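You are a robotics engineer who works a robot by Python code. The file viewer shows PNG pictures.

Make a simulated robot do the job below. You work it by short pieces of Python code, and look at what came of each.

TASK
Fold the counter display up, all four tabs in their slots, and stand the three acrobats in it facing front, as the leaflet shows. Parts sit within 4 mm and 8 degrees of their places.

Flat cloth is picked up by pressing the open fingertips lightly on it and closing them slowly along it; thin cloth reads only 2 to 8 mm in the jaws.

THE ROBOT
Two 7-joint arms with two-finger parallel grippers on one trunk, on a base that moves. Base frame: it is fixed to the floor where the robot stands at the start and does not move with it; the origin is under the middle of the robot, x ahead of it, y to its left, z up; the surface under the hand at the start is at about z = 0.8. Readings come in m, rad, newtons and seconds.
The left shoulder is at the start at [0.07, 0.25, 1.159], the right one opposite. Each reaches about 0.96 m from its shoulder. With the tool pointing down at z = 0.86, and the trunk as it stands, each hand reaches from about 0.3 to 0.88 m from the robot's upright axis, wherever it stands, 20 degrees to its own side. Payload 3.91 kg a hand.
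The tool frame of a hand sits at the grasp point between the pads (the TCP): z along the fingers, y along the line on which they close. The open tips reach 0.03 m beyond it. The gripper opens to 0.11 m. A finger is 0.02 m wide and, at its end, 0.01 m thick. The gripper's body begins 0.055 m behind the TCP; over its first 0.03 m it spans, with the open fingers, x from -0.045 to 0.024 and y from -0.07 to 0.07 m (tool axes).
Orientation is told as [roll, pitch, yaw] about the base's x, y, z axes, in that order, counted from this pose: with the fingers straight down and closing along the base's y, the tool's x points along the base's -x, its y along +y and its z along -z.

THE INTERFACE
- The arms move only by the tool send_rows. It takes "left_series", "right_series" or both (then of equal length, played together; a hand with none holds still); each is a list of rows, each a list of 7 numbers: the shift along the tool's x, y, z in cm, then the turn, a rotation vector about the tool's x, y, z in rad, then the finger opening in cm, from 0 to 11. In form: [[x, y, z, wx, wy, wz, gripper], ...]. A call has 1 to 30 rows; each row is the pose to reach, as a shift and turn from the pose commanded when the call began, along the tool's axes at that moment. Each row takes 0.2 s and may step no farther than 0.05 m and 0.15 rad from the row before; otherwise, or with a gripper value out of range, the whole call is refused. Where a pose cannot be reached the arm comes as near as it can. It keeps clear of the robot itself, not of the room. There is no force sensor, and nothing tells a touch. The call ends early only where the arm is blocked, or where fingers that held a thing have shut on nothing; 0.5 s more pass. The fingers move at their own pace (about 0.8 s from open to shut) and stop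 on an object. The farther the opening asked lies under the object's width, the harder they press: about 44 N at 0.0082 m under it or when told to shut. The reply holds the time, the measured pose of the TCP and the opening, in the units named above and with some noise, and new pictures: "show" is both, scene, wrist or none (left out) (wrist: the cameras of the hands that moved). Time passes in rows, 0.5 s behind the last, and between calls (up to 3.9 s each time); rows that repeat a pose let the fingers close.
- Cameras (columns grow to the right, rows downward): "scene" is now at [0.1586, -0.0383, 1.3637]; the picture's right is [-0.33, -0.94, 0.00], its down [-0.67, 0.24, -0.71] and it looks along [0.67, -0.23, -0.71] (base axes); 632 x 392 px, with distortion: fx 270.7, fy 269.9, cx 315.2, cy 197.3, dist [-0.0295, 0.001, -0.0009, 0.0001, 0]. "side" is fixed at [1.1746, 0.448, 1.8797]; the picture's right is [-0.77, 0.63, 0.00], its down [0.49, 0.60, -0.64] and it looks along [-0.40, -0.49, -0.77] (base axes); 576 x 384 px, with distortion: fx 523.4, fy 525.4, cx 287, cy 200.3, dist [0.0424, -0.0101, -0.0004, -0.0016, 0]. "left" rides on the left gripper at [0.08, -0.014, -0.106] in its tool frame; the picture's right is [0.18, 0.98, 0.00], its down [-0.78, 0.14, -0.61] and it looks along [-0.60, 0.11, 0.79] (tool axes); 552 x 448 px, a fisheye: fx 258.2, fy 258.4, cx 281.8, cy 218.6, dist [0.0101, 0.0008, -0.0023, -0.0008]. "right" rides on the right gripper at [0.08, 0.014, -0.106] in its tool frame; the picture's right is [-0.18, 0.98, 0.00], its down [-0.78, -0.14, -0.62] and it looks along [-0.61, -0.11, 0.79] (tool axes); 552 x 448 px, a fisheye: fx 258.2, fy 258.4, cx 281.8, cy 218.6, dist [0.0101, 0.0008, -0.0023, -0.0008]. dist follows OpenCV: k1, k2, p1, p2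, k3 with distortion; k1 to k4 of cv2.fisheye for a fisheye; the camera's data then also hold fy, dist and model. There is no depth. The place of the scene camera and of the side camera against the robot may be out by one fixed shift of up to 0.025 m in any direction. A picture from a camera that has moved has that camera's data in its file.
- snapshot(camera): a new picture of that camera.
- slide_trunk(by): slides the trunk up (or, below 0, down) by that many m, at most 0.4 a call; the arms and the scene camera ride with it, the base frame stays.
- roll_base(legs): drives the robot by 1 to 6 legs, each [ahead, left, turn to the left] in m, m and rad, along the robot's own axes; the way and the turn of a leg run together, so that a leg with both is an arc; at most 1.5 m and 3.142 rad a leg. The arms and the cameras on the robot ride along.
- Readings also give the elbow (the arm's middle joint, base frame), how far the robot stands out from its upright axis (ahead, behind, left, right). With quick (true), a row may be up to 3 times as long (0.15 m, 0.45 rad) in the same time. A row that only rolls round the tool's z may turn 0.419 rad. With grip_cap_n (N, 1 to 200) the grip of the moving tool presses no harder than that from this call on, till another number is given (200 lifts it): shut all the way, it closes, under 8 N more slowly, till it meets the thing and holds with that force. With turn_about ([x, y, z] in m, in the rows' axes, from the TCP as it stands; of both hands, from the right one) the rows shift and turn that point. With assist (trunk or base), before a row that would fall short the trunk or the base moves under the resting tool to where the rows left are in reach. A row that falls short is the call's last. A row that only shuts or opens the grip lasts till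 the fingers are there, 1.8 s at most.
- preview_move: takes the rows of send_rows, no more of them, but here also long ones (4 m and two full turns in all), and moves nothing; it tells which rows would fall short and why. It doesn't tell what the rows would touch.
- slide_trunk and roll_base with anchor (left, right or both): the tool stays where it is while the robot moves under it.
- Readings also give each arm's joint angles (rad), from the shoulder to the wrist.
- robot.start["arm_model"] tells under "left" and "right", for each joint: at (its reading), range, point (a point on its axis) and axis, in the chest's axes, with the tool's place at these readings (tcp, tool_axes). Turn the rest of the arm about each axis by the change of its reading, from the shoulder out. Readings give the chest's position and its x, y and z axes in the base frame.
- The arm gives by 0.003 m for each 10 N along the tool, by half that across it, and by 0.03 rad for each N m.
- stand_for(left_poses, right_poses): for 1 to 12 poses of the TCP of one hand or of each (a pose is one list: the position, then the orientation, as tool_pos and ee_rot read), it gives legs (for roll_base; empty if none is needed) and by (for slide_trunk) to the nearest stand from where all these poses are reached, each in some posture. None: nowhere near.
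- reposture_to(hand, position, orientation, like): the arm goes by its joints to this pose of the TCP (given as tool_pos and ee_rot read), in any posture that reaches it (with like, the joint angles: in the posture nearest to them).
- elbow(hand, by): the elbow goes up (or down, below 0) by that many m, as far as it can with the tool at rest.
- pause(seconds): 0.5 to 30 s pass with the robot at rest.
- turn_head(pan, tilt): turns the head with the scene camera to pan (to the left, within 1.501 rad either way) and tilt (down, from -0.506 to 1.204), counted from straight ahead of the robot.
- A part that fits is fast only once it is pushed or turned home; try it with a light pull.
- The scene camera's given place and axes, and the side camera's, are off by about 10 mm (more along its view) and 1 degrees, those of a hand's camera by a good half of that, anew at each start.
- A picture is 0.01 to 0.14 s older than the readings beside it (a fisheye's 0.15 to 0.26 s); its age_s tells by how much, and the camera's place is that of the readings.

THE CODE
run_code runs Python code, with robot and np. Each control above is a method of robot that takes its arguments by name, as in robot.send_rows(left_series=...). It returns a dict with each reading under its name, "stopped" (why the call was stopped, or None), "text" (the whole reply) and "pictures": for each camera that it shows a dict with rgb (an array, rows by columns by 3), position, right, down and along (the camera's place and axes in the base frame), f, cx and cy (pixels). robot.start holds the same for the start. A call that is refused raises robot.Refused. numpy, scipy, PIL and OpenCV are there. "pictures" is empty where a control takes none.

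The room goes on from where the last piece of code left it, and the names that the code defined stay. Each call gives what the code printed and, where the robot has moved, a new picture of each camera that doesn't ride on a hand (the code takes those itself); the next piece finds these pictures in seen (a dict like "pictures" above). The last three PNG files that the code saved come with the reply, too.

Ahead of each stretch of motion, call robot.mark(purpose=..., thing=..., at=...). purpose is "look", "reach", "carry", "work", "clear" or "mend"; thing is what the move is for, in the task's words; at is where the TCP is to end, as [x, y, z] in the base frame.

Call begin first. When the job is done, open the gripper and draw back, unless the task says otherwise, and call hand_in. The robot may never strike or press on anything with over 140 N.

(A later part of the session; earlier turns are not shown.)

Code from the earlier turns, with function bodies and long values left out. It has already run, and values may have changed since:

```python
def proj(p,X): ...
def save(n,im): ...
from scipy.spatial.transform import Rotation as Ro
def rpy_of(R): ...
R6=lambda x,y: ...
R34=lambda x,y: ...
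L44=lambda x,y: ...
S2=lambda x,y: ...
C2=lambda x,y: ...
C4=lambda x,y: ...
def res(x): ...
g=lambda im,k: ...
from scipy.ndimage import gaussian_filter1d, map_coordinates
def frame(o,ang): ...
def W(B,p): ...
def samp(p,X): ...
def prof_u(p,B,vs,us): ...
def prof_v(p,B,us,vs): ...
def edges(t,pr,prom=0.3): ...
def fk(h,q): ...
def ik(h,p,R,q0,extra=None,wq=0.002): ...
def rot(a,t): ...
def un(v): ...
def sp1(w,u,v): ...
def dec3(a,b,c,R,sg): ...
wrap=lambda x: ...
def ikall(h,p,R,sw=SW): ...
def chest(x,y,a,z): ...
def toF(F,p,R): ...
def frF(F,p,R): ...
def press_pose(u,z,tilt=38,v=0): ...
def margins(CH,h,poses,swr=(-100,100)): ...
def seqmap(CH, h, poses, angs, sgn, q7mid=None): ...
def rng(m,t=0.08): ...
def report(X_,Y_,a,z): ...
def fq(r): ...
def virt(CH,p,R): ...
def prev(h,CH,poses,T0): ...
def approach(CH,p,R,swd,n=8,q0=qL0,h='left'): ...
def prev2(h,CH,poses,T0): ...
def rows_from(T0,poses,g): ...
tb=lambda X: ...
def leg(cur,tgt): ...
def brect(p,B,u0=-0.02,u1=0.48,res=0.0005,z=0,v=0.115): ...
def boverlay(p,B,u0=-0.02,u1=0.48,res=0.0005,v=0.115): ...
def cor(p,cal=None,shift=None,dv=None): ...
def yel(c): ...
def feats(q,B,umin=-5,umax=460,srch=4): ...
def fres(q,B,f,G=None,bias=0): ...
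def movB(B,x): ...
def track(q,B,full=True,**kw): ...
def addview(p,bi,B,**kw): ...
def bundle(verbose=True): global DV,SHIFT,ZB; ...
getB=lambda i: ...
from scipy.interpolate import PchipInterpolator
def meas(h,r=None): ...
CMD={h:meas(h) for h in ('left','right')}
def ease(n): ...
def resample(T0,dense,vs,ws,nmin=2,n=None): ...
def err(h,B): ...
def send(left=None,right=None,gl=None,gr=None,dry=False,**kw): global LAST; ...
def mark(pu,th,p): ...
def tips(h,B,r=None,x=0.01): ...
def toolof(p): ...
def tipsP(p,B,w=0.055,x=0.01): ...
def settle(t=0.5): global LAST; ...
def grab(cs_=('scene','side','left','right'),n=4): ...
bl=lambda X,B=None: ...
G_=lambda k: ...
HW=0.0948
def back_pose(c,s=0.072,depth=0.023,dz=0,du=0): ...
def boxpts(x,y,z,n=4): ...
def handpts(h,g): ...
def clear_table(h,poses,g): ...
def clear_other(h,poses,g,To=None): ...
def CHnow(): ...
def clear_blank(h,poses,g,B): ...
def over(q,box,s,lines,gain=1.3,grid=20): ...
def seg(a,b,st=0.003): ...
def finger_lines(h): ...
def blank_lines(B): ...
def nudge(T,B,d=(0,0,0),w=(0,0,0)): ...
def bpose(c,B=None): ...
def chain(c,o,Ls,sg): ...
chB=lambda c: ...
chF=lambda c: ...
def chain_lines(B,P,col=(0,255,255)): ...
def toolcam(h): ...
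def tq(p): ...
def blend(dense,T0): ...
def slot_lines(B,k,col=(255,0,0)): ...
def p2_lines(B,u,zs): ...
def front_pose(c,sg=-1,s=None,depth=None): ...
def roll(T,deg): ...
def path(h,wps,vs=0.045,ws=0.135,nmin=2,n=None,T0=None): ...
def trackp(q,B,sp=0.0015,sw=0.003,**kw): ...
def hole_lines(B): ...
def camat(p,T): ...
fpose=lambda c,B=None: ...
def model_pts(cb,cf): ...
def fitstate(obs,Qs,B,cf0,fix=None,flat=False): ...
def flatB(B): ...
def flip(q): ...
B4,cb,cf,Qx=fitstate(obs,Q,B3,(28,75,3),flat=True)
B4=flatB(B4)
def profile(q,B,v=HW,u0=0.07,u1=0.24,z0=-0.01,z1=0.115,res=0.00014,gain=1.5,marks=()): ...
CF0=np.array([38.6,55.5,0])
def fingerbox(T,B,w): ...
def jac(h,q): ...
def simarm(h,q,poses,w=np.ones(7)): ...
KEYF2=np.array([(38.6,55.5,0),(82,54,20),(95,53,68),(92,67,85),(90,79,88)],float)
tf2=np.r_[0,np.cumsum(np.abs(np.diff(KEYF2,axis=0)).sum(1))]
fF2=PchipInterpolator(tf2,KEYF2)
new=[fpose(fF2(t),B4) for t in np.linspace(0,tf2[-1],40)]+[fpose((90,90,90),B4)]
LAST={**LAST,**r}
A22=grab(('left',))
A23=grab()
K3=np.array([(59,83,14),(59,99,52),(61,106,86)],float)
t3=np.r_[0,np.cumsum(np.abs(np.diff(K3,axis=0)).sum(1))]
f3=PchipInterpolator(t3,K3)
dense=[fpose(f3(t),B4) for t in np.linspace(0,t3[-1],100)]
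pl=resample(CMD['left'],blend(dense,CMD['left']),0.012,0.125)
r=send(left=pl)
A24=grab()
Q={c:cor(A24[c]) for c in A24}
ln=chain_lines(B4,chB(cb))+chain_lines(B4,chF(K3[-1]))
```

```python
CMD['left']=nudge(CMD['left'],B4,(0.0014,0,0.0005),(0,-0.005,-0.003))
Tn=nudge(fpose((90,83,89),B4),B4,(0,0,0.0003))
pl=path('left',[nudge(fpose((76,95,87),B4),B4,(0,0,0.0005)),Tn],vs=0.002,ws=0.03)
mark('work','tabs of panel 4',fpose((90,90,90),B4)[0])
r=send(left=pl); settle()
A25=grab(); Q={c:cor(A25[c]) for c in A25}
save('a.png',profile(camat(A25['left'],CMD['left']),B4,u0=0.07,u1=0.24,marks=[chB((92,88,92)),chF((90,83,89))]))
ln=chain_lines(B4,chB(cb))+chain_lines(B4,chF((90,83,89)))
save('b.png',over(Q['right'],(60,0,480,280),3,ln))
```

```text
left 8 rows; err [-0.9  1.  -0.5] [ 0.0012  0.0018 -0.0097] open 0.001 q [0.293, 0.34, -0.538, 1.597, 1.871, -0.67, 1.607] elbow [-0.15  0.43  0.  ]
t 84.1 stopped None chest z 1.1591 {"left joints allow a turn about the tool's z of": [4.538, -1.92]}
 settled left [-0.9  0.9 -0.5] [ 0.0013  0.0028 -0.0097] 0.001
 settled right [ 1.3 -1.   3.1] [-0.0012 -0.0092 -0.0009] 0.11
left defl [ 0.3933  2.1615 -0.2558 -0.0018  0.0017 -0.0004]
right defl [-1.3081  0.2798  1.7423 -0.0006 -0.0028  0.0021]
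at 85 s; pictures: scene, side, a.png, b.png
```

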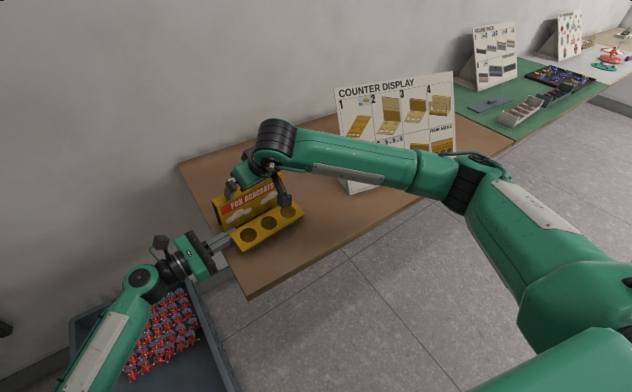

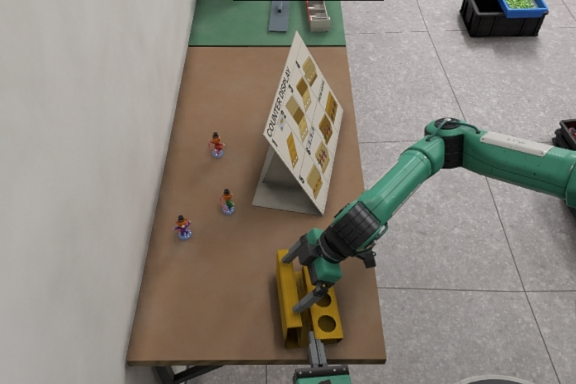

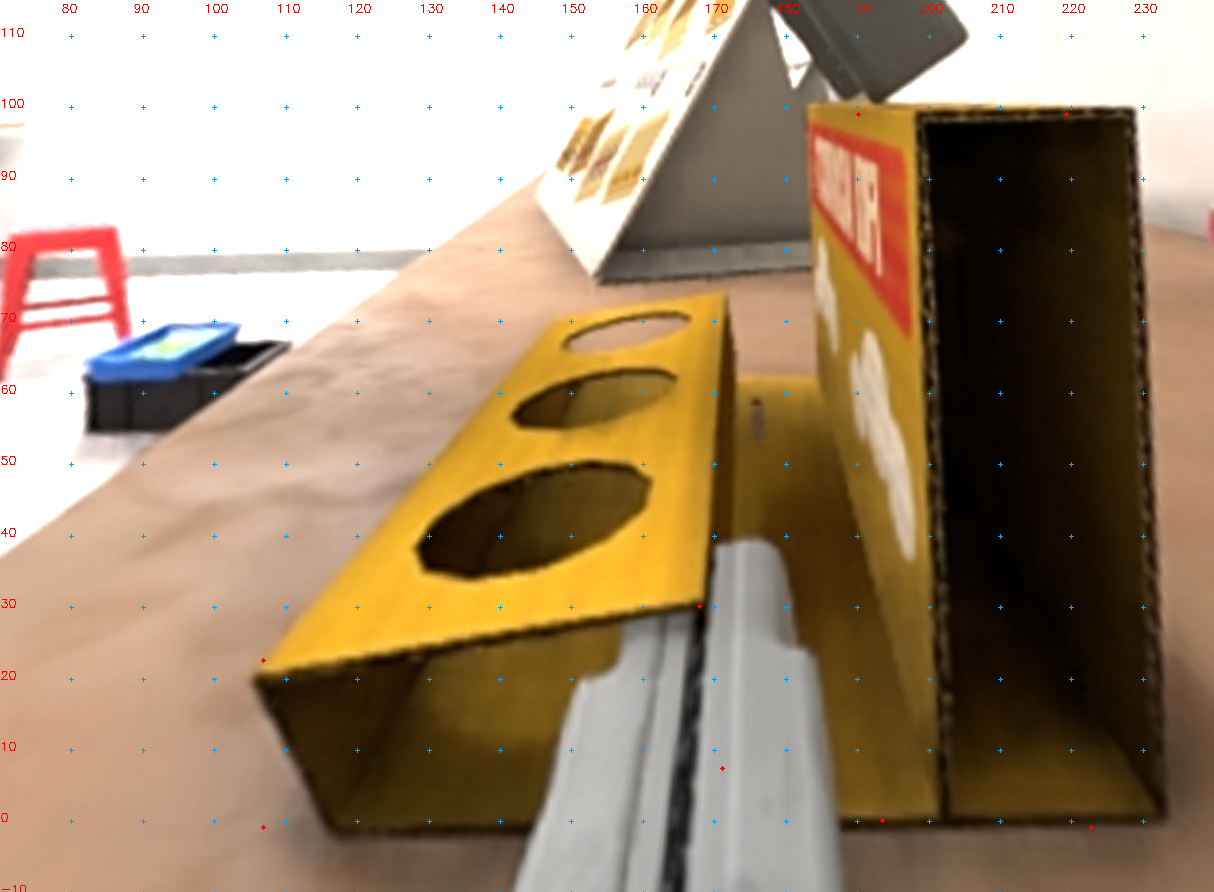

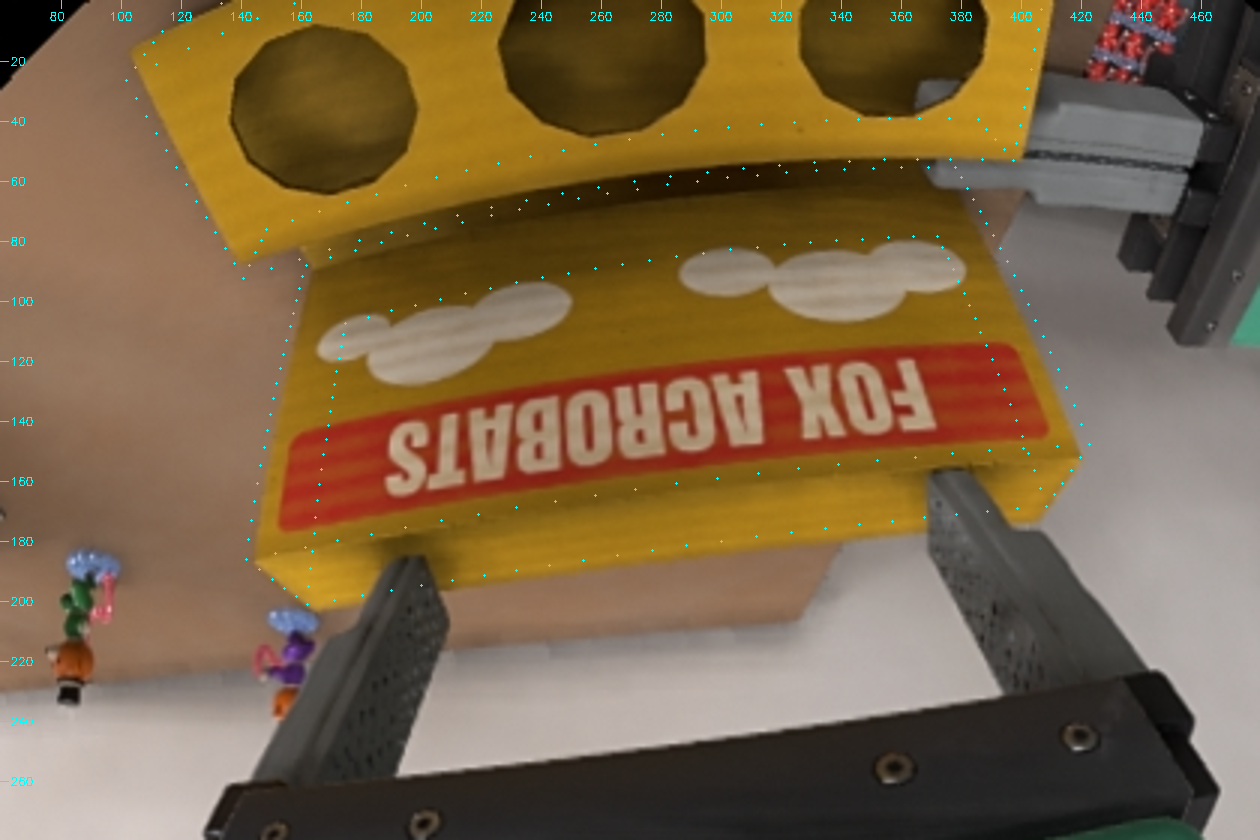

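```python
def lp(A,T,B,u,z): return tuple(proj(camat(A['left'],T),W(B,[u/1000,HW,z/1000])))
P_=lambda u,z:lp(A25,CMD['left'],B4,u,z)
obs=[('left','c4',1,P_(116.8,-1.3)),('left','c5',1,P_(106,19.8)),('left','c6',1,P_(167.8,30)),('left','c1',1,P_(232.3,0.5)),('left','c3',1,P_(199,98.4)),('left','c2',1,P_(228.3,99)),('left','c6',-1,P_(171.2,73.3)),('left','c3',-1,P_(183.4,100.2)),('left','c5',-1,P_(148.3,69.6)),
('right','c3',-1,(144.5,187.2)),('right','c3',1,(420,152.7)),('right','c2',-1,(165,201.8)),('right','c2',1,(406.3,173.7)),('right','f2',-1,(164.3,89.6)),('right','c6',-1,(139,87)),('right','c6',1,(400.7,52.8)),('right','c5',-1,(103.4,17))]
B5,cb,cf,Qx=fitstate(obs,Q,B4,(63,108,90),flat=True); B5=flatB(B5)
print(tips('right',B5),tb(W(B5,[[0.107,HW,0],[0.223,HW,0]])))
Tt=toF(B5,*meas('left')); print(Tt[0]*1000,Tt[1])
Tr=frF(B5,*press_pose(0.2235,0.022,1.0,0.02))
wr=[nudge(CMD['right'],B5,(0,0,0.014)),frF(B5,*press_pose(0.232,0.114,8,0.018)),frF(B5,*press_pose(0.231,0.07,1.0,0.02)),nudge(Tr,B5,(0.004,0,0.002))]
pr=path('right',wr,vs=0.02,ws=0.12); print(len(pr)); send(right=pr,dry=True)
print(simarm('right',LAST['right_joint angles'],pr)[::3].round(2)); print(clear_other('right',pr,11))
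print(bl([W(T,[.01,0,.03]) for T in pr],B5).round()[:,[0,2]].tolist())
```

```text
base move [ 6.5  1.6 -0.1] [ 0.01  0.01 -1.43] wall 92.4 front [ 65.9 104.9  90. ]
[ 0.4  0.6 -1.   0.3 -0.1 -0.3  0.3  0.7 -0.2 -0.9  0.7  0.1 -0.6 -0.7 -0.4  0.1  0.7 -0.1  0.7  0.2  0.2  0.8 -0.7  0.4 -0.6 -0.9  0.3  0.8  0.2 -0.3 -0.4
 -0.4 -0.2 -0.6]
{'scene': array([ 0., -0.,  0.]), 'side': array([0., 0., 0.]), 'left': array([-0.1,  0.5,  0.7]), 'right': array([ 0.1, -0.5, -0.1])}
[[196.2 -53.6 100.4]
 [188.3  56.1 100.3]] [[ 0.0995 -0.0327  0.0018]
 [ 0.2146 -0.0188  0.0018]]
[159.5226 105.3929  17.9863] [[-0.1363 -0.9905  0.0153]
 [-0.0034 -0.015  -0.9999]
 [ 0.9907 -0.1364 -0.0013]]
13
every row is in reach
[[ 1.19  0.55 -1.26  1.79 -2.27  1.28 -2.4 ]
 [ 1.27  0.45 -1.26  1.63 -2.1   1.43 -2.45]
 [ 1.35  0.23 -1.28  1.23 -1.91  1.63 -2.58]
 [ 1.3   0.18 -1.32  1.12 -1.9   1.61 -2.63]
 [ 1.27  0.18 -1.34  1.11 -1.92  1.57 -2.63]]
[ 76.  83.  85.  89.  95. 100.  94.  81.  69.  61.  56.  54.  52.]
[[191.0, 103.0], [190.0, 111.0], [193.0, 112.0], [204.0, 113.0], [218.0, 113.0], [230.0, 114.0], [232.0, 107.0], [232.0, 88.0], [231.0, 70.0], [231.0, 54.0], [229.0, 40.0], [228.0, 30.0], [228.0, 24.0]]
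at 85 s; pictures: scene, side
```

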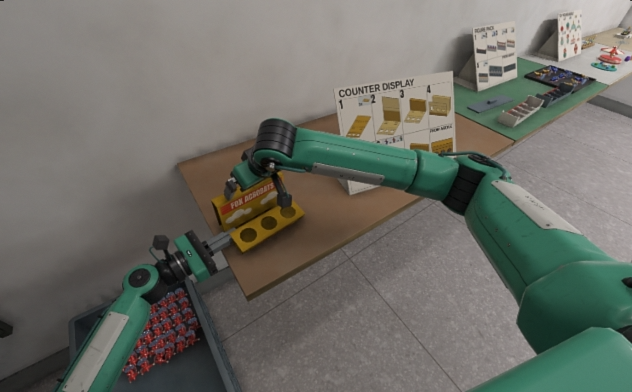

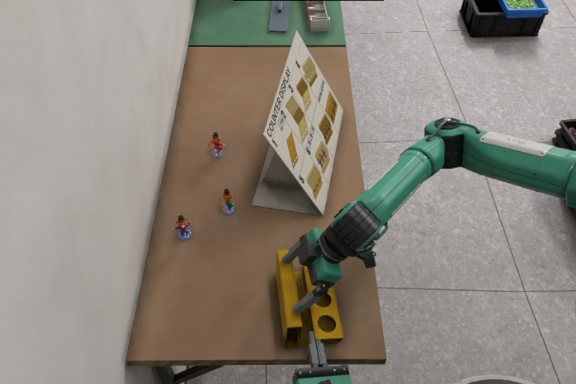

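```python
B6=movB(B4,np.array([0.0102,0.001,0,0,0,-0.002])); BC=B6
wr=[nudge(CMD['right'],B6,(0,0,0.016)),frF(B6,*press_pose(0.234,0.115,8,0.018)),frF(B6,*press_pose(0.233,0.07,1.0,0.02)),frF(B6,*press_pose(0.228,0.023,1.0,0.02))]
pr=path('right',wr,vs=0.02,ws=0.12)
mark('reach','counter display back wall',wr[-1][0])
r=send(right=pr); settle()
A26=grab(); Q={c:cor(A26[c]) for c in A26}
save('a.png',profile(camat(A26['left'],CMD['left']),B6,u0=0.08,u1=0.26,res=0.00015,marks=[chB((92,88,92)),chF(cf)]))
ln=chain_lines(B6,chB(cb))+chain_lines(B6,chF(cf))
save('b.png',over(Q['right'],(0,0,552,300),2.4,ln+finger_lines('right')))
save('c.png',np.hstack([over(Q['scene'],(180,150,320,290),5,ln),over(Q['side'],(240,230,380,370),5,ln)]))
```

```text
right 14 rows; err [ 2.  -0.1 -0.4] [ 0.002   0.0024 -0.0049] open 0.11 q [1.269, 0.175, -1.33, 1.1, -1.929, 1.578, -2.655] elbow [-0.08 -0.29  0.24]
t 87.7 stopped None chest z 1.1582 {"right joints allow a turn about the tool's z of": [5.934, -0.349]}
 settled left [-1.3  1.  -0.5] [0.0012 0.0038 0.0043] 0.0009
 settled right [ 2.   0.1 -0.3] [ 0.002  -0.0005 -0.0019] 0.11
left defl [-1.4746  1.9289 -0.6847 -0.0007  0.0024  0.0014]
right defl [ 0.6473  1.0012  0.5526  0.003  -0.0032  0.0025]
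at 88 s; pictures: scene, side, a.png, b.png, c.png
```

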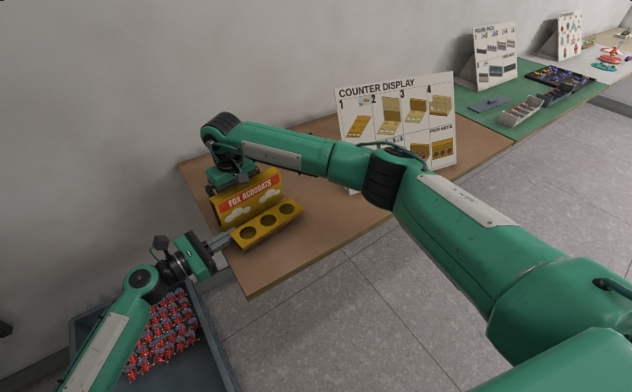

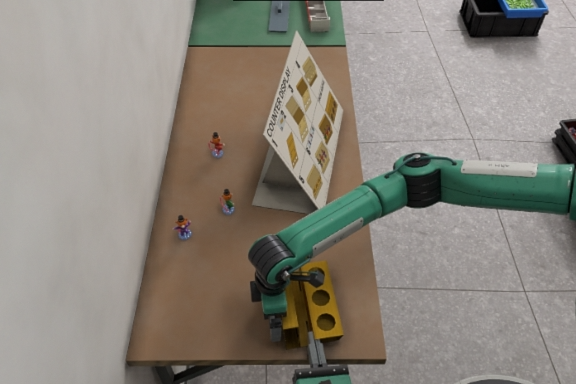

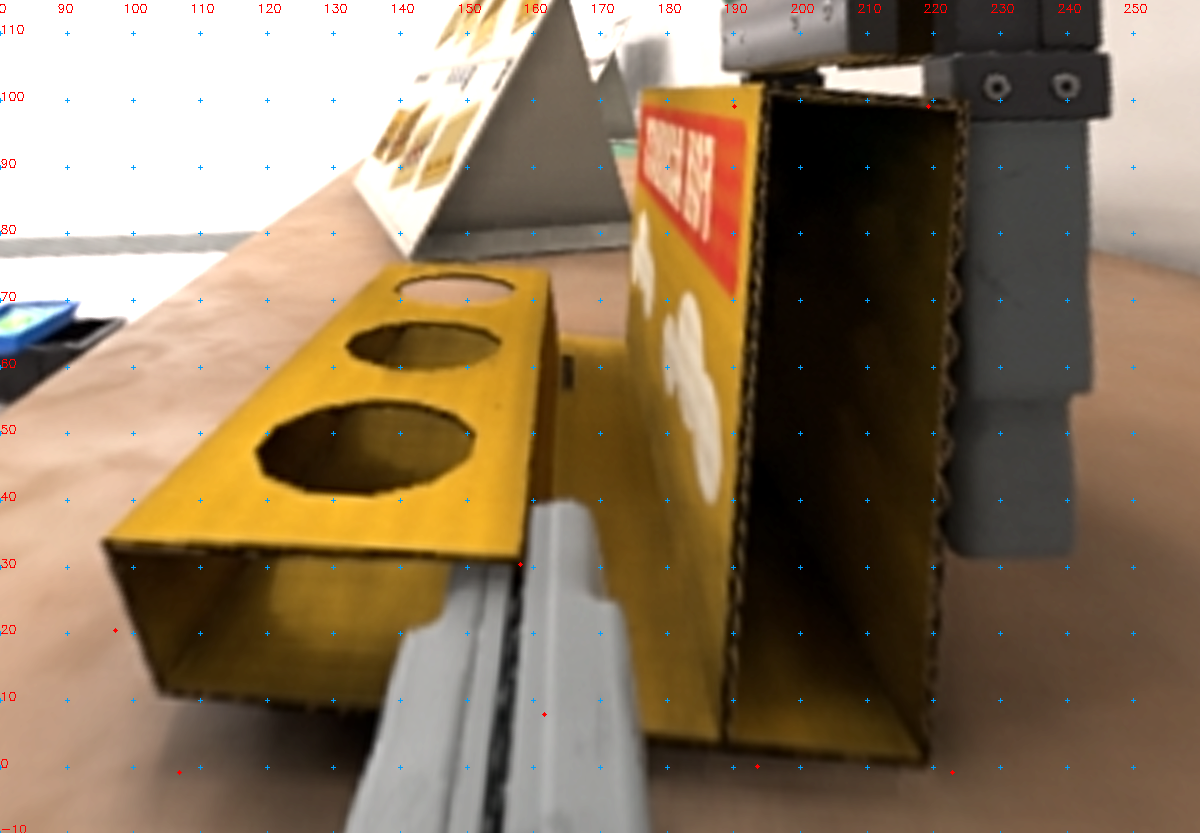

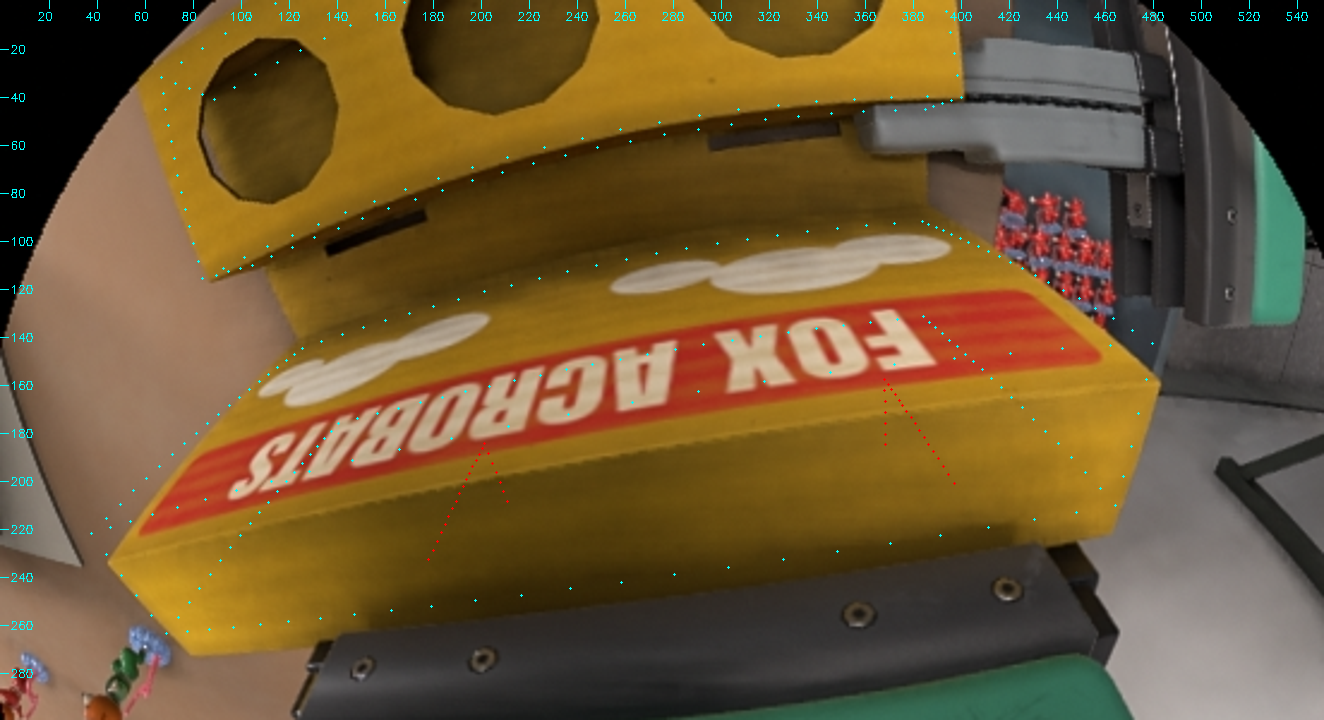

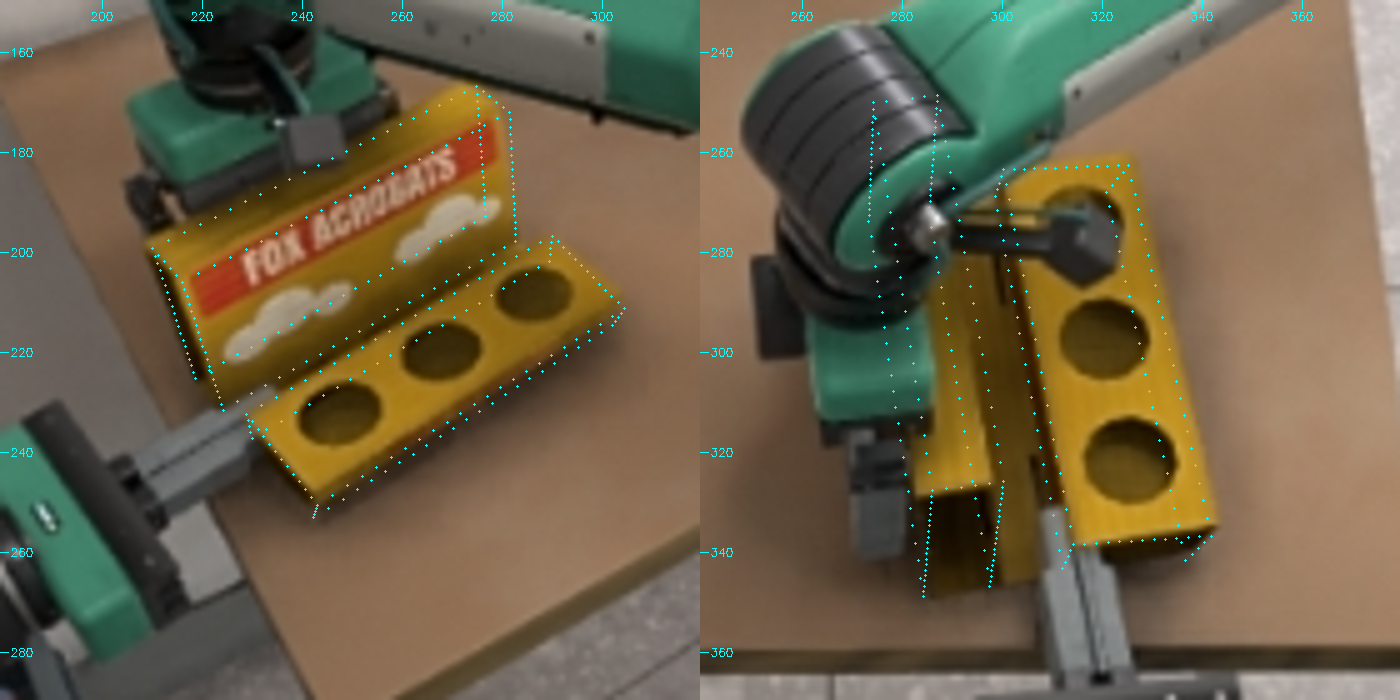

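```python
def about(T,B,pt,w):
    R=Ro.from_rotvec(B[1]@np.array(w,float)).as_matrix(); c=W(T,pt); return (c+R@(T[0]-c),R@T[1])
CMD['right']=nudge(CMD['right'],B6,(0.0016,0,-0.0004),(0,0,-0.003))
n=12
pr=path('right',[nudge(CMD['right'],B6,(-0.018,0,0),(0,0,0.003))],n=n)
pl=path('left',[about(CMD['left'],B6,[0,0,0.02],(0,0,0.012))],n=n)
mark('work','counter display panel 3',pr[-1][0])
r=send(left=pl,right=pr,grip_cap_n=42); settle()
A27=grab(); Q={c:cor(A27[c]) for c in A27}
save('a.png',profile(Q['left'],B6,u0=0.07,u1=0.25,res=0.00015))
save('b.png',over(Q['right'],(0,0,552,300),2.4,[]))
```

```text
left 12 rows; err [-0.7  0.1 -1.6] [ 0.0032 -0.0001 -0.0085] open 0.001 q [0.288, 0.34, -0.539, 1.604, 1.859, -0.653, 1.611] elbow [-0.15  0.42  0.  ]
right 12 rows; err [-0.3 -0.8  2.1] [ 0.003  -0.0006 -0.0059] open 0.11 q [1.257, 0.222, -1.332, 1.194, -1.927, 1.587, -2.609] elbow [-0.09 -0.31  0.24]
t 91.0 stopped None chest z 1.1582 {"left joints allow a turn about the tool's z of": [4.538, -1.92], "right joints allow a turn about the tool's z of": [5.934, -0.349]}
 settled left [-0.7  0.1 -1.6] [ 0.0032 -0.0001 -0.0085] 0.001
 settled right [-0.3 -0.8  2.1] [ 0.003  -0.0006 -0.0059] 0.11
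left defl [ 0.3891  0.0114  0.9183 -0.0025  0.0021  0.0007]
right defl [-0.8587 -0.6917  2.4691 -0.0005 -0.0001  0.0014]
at 92 s; pictures: scene, side, a.png, b.png
```

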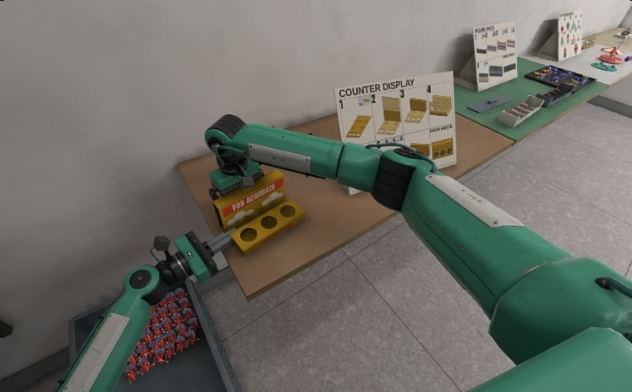

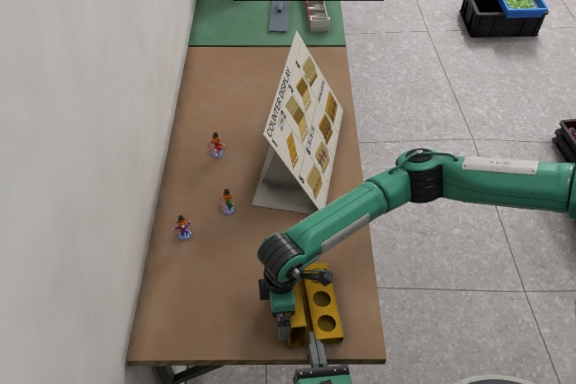

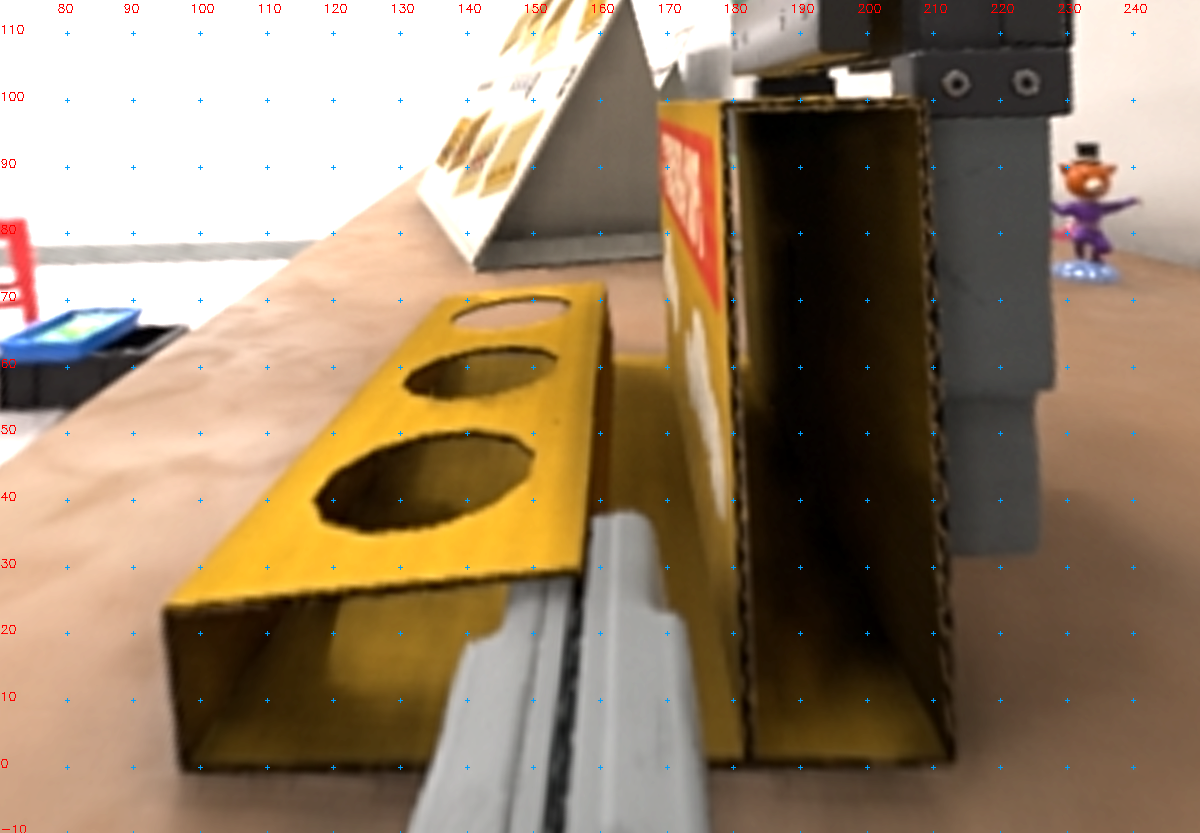

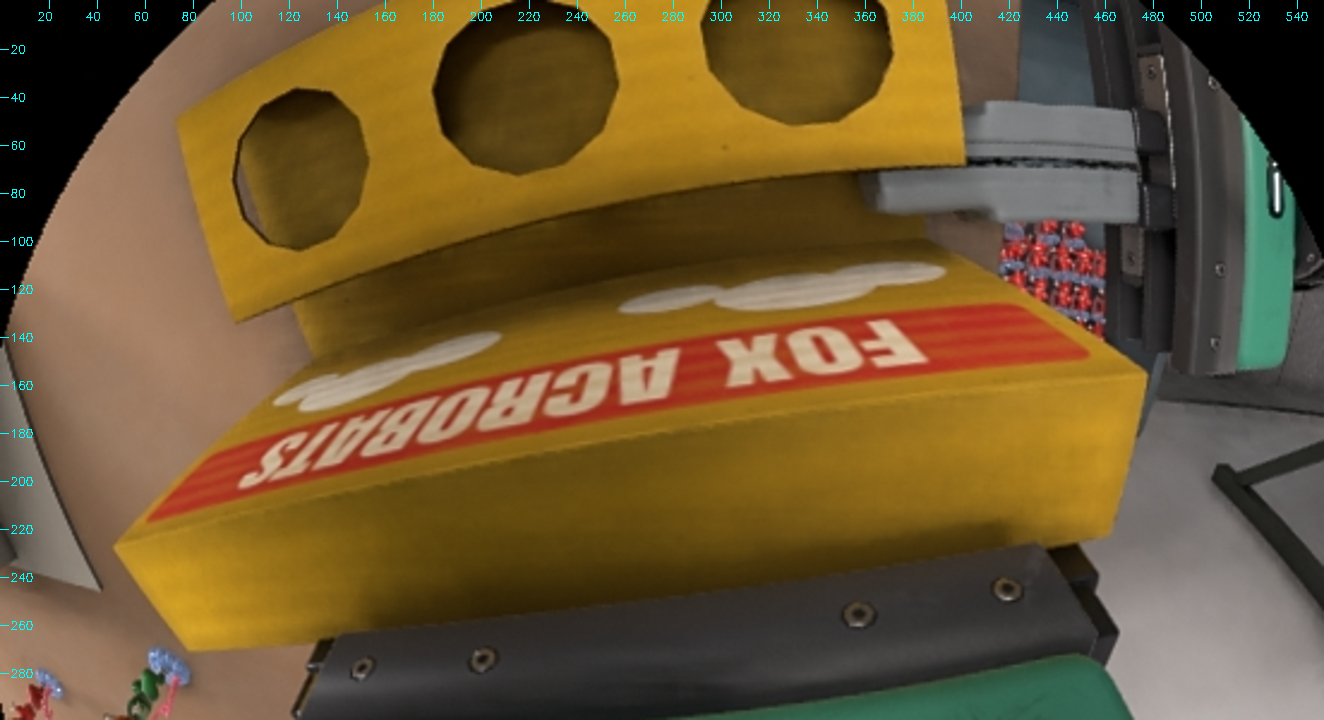

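```python
n=5
pr=path('right',[nudge(CMD['right'],B6,(-0.0024,0,-0.0008))],n=n)
pl=path('left',[nudge(about(CMD['left'],B6,[0.012,0,0.02],(0,np.radians(6),0)),B6,(0.0002,0,-0.002))],n=n)
print(toF(B6,*pl[-1])[1][:,0])
mark('work','tabs of panel 4',nudge(pl[-1],B6,(0,0,-0.004))[0])
r=send(left=pl,right=pr); settle()
A28=grab(); Q={c:cor(A28[c]) for c in A28}
save('a.png',profile(Q['left'],B6,u0=0.085,u1=0.225,z1=0.075,res=0.00011,gain=2.0))
save('b.png',over(Q['right'],(40,0,480,200),3,[],2.0))
save('c.png',profile(Q['left'],B6,v=-0.055,u0=0.085,u1=0.225,z0=-0.02,z1=0.05,res=0.00011,gain=2.0))
```

```text
[-0.0349 -0.0019  0.9994]
left 5 rows; err [-1.8 -0.1 -0.8] [ 0.0021  0.0034 -0.0036] open 0.001 q [0.288, 0.347, -0.55, 1.606, 1.871, -0.641, 1.71] elbow [-0.15  0.43  0.  ]
right 5 rows; err [-0.5 -0.1  0.3] [ 0.002  -0.0005 -0.0019] open 0.11 q [1.255, 0.225, -1.333, 1.204, -1.929, 1.588, -2.604] elbow [-0.09 -0.31  0.24]
t 93.0 stopped None chest z 1.1582 {"left joints allow a turn about the tool's z of": [4.712, -1.92], "right joints allow a turn about the tool's z of": [5.934, -0.349]}
 settled left [-1.4 -0.2 -0.4] [ 0.0021  0.0034 -0.0036] 0.001
 settled right [-0.3 -0.4  0.3] [ 0.002  -0.0006 -0.0039] 0.11
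left defl [ 0.045  -0.4464  0.6068 -0.0021  0.0022  0.0052]
right defl [-1.2577 -0.4004 -0.4894  0.001  -0.0011  0.0031]
at 94 s; pictures: scene, side, a.png, b.png, c.png
```

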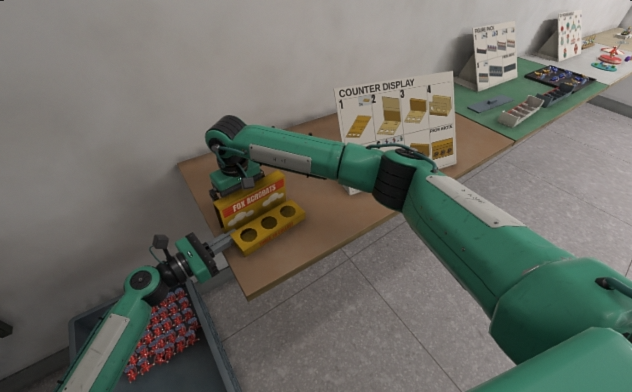

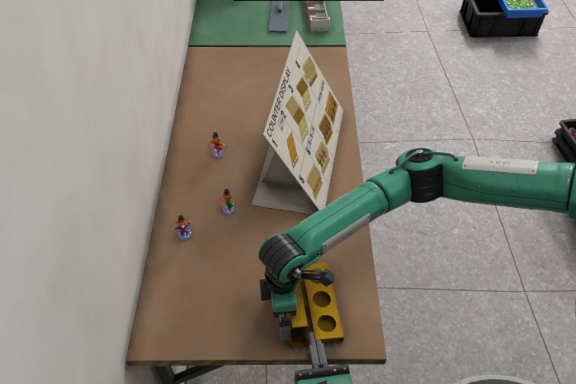

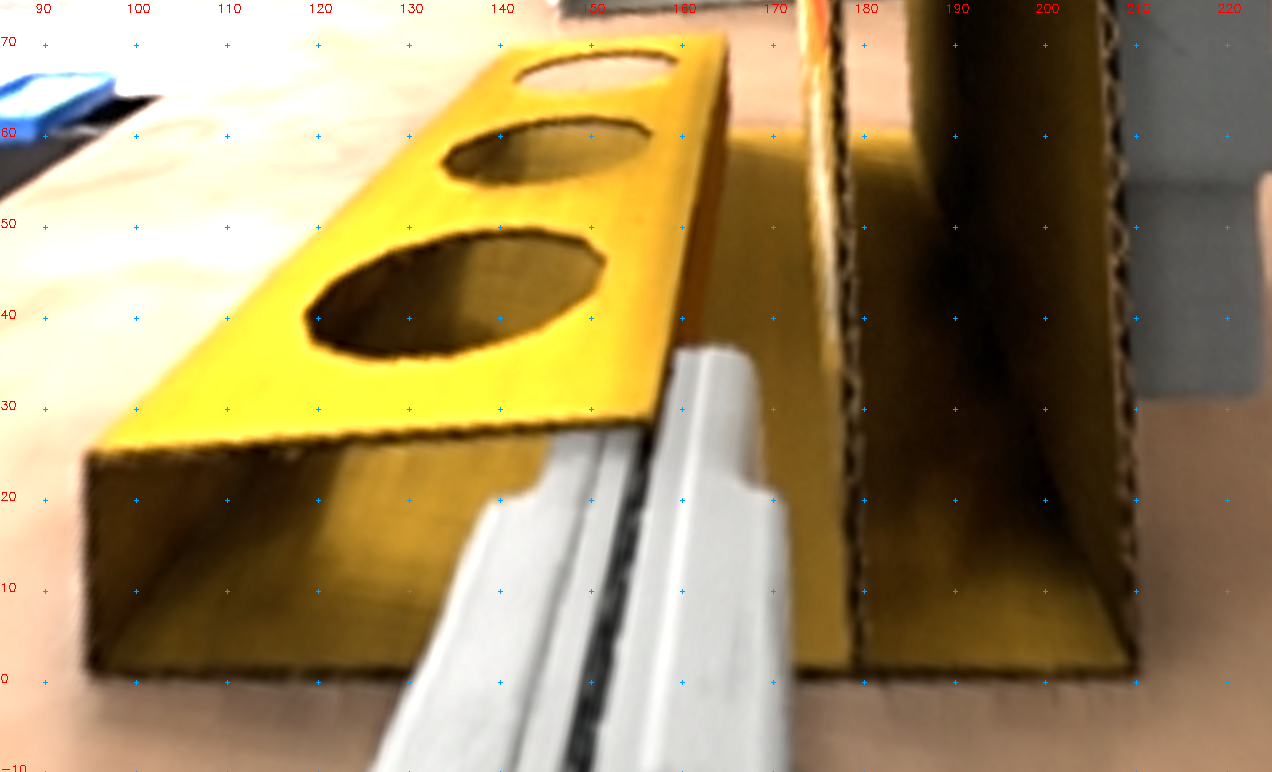

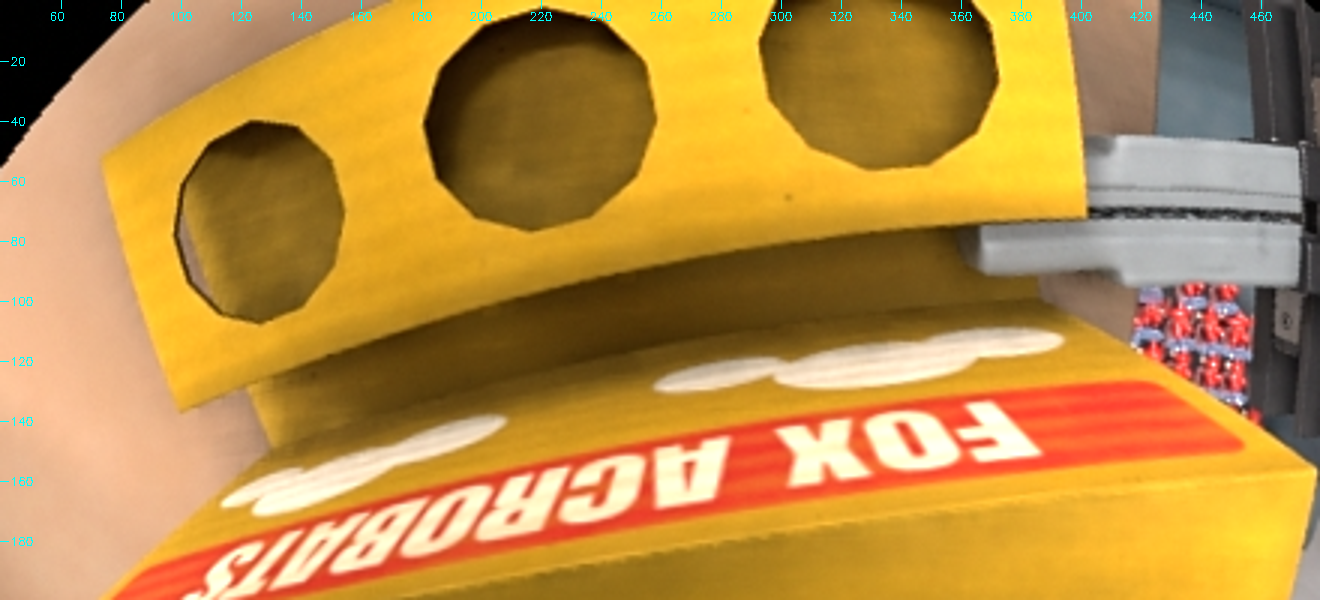

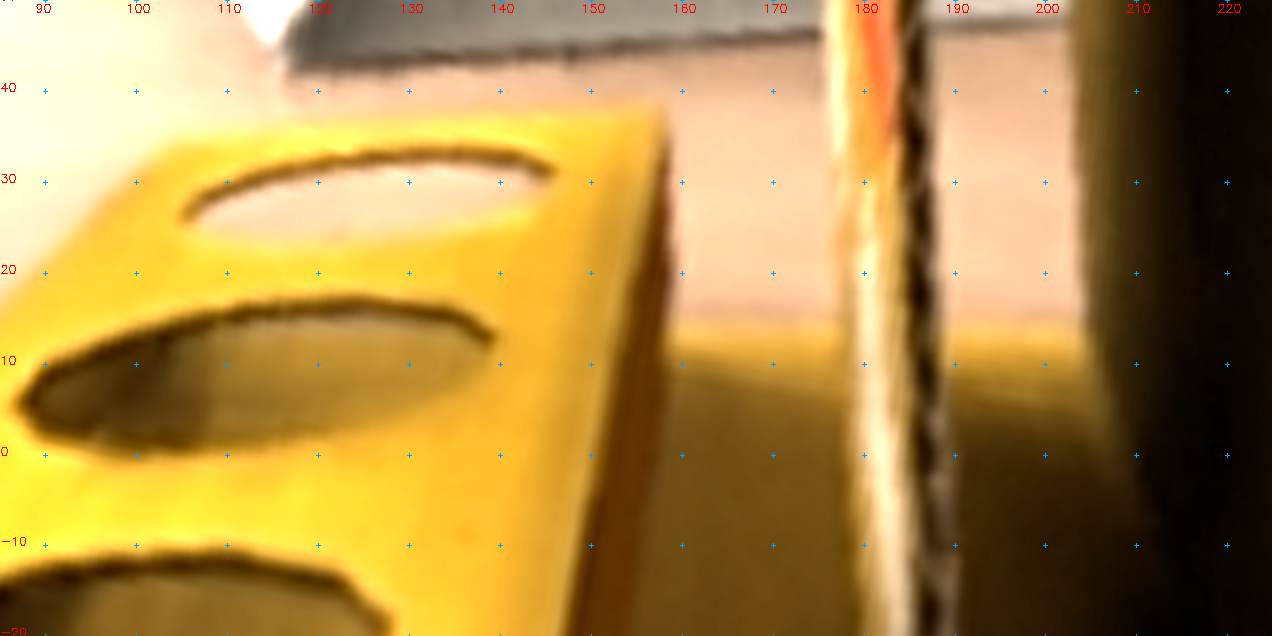

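```python
T0=CMD['left']
pl=[nudge(about(T0,B6,[0.012,0,0.02],(0,np.radians(a),0)),B6,(0,0,-d)) for a,d in [(1.2,0.0001),(2.4,0.0004),(2.9,0.001),(2.9,0.002),(2.9,0.0032),(2.9,0.0043)]]
r=send(left=pl); settle()
A29=grab(); Q={c:cor(A29[c]) for c in A29}
save('a.png',profile(Q['left'],B6,v=HW-0.0015,u0=0.085,u1=0.225,z1=0.075,res=0.00011,gain=2.0))
save('b.png',over(Q['right'],(40,0,480,200),3,[],2.0))
save('c.png',profile(Q['left'],B6,v=-0.055,u0=0.085,u1=0.225,z0=-0.02,z1=0.05,res=0.00011,gain=2.0))
```

```text
left 6 rows; err [-0.9  0.3 -1. ] [ 0.0014 -0.0013 -0.0086] open 0.001 q [0.288, 0.347, -0.553, 1.599, 1.881, -0.641, 1.745] elbow [-0.15  0.43  0.  ]
t 94.9 stopped None chest z 1.1582 {"left joints allow a turn about the tool's z of": [4.712, -1.92]}
 settled left [-0.9  0.3 -1.1] [ 0.0011 -0.0023 -0.0076] 0.001
 settled right [-0.5 -0.1  0.2] [ 0.002  -0.0005 -0.0019] 0.11
left defl [-1.6766 -0.327  -0.9554 -0.0016  0.0027 -0.    ]
right defl [-1.3035 -0.3885 -0.4739  0.0012 -0.0013  0.004 ]
at 95 s; pictures: scene, side, a.png, b.png, c.png
```

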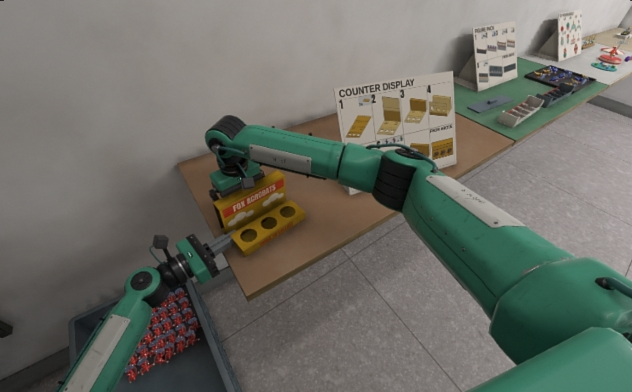

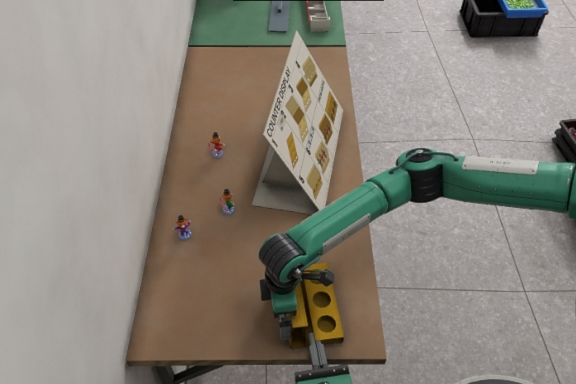

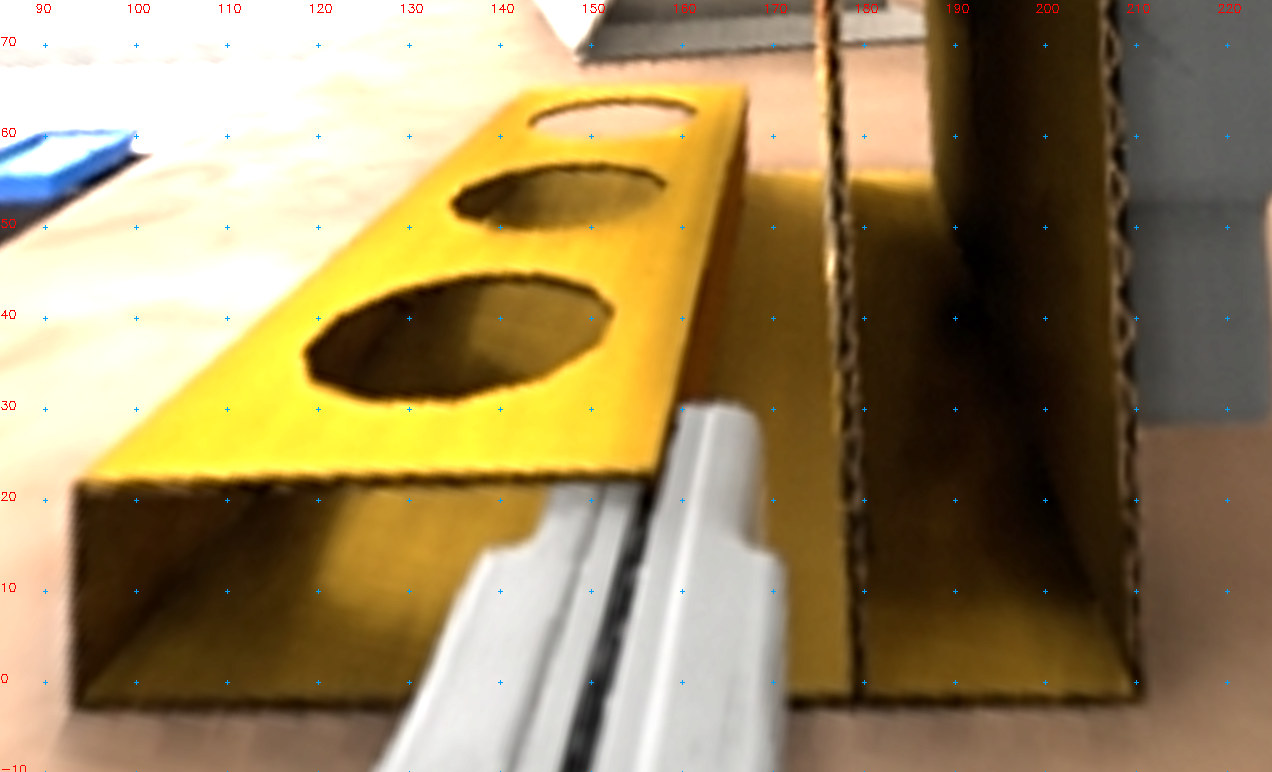

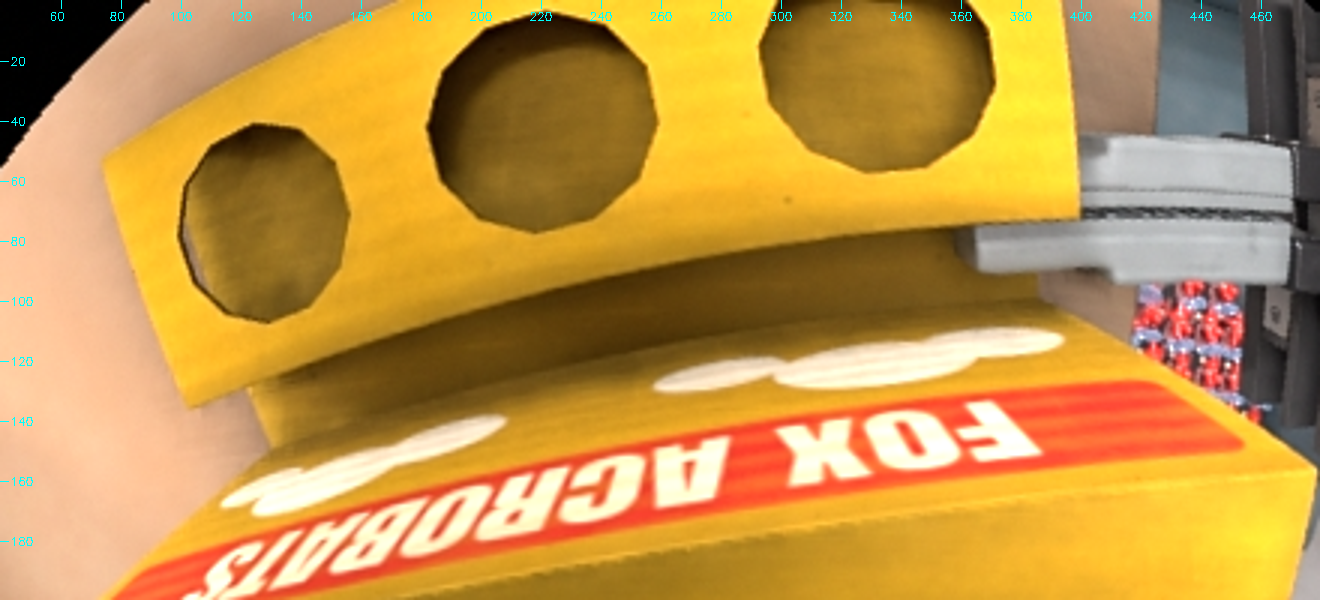

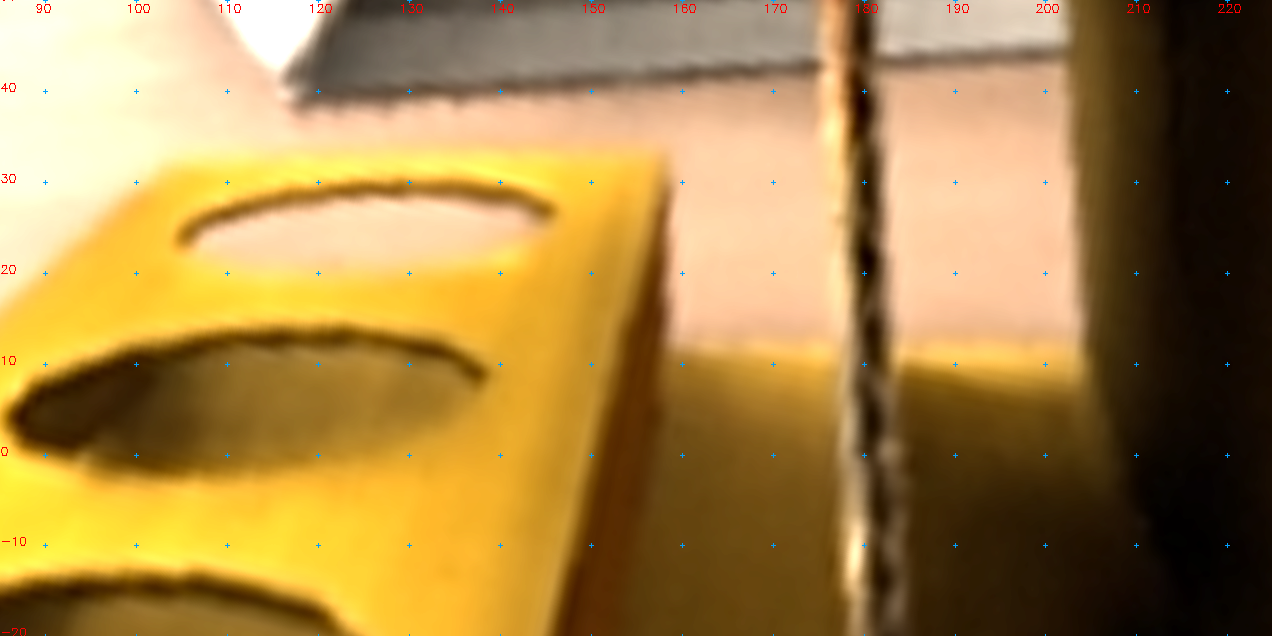

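```python
T0=CMD['left']
r=send(left=[nudge(T0,B6,(0,0,-d)) for d in (0.0007,0.0014)]); settle()
A30=grab(); Q={c:cor(A30[c]) for c in A30}
def prof_line(q,B,us,z0,v=HW,hw=0.003):
    zs=np.linspace(z0-hw,z0+hw,61); o=[]
    for u in us:
        uu,zz=np.meshgrid(np.linspace(u-0.004,u+0.004,21),zs); y=samp(q,W(B,np.stack([uu,0*uu+v,zz],-1))).sum(-1).mean(1); o.append(zs[gaussian_filter1d(y,3).argmin()]*1000)
    return np.round(o,2)
for A in (A29,A30):
    q=cor(A['left']); print('deck',prof_line(q,B6,[.102,.115,.128,.14],0.022,HW-0.001),'base',prof_line(q,B6,[.102,.12,.19,.2],-0.0015,HW-0.001))
save('a.png',profile(Q['left'],B6,v=HW-0.001,u0=0.085,u1=0.225,z1=0.075,res=0.00011,gain=2.0))
save('c.png',profile(Q['left'],B6,v=-0.055,u0=0.085,u1=0.225,z0=-0.02,z1=0.05,res=0.00011,gain=2.0))
```

```text
left 2 rows; err [-0.9  1.6 -0.6] [ 0.0014 -0.0003 -0.0036] open 0.001 q [0.286, 0.347, -0.552, 1.597, 1.881, -0.641, 1.744] elbow [-0.15  0.43 -0.  ]
t 95.9 stopped None chest z 1.1583 {"left joints allow a turn about the tool's z of": [4.712, -1.92]}
 settled left [-0.9  1.6 -0.7] [ 0.0013  0.0008 -0.0086] 0.001
 settled right [-0.5 -0.   0.2] [ 0.002  -0.0005 -0.0019] 0.11
left defl [ 1.6522  1.5457 -0.7162 -0.0012  0.0032 -0.0018]
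right defl [-1.2234 -0.3744 -0.4725  0.001  -0.0013  0.0038]
deck [19.5 19.5 22.3 22.4] base [-1.8 -2.  -1.7 -1.6]
deck [19.  20.  20.8 20.9] base [-3.4 -3.4 -3.1 -3.1]
at 96 s; pictures: scene, side, a.png, c.png
```

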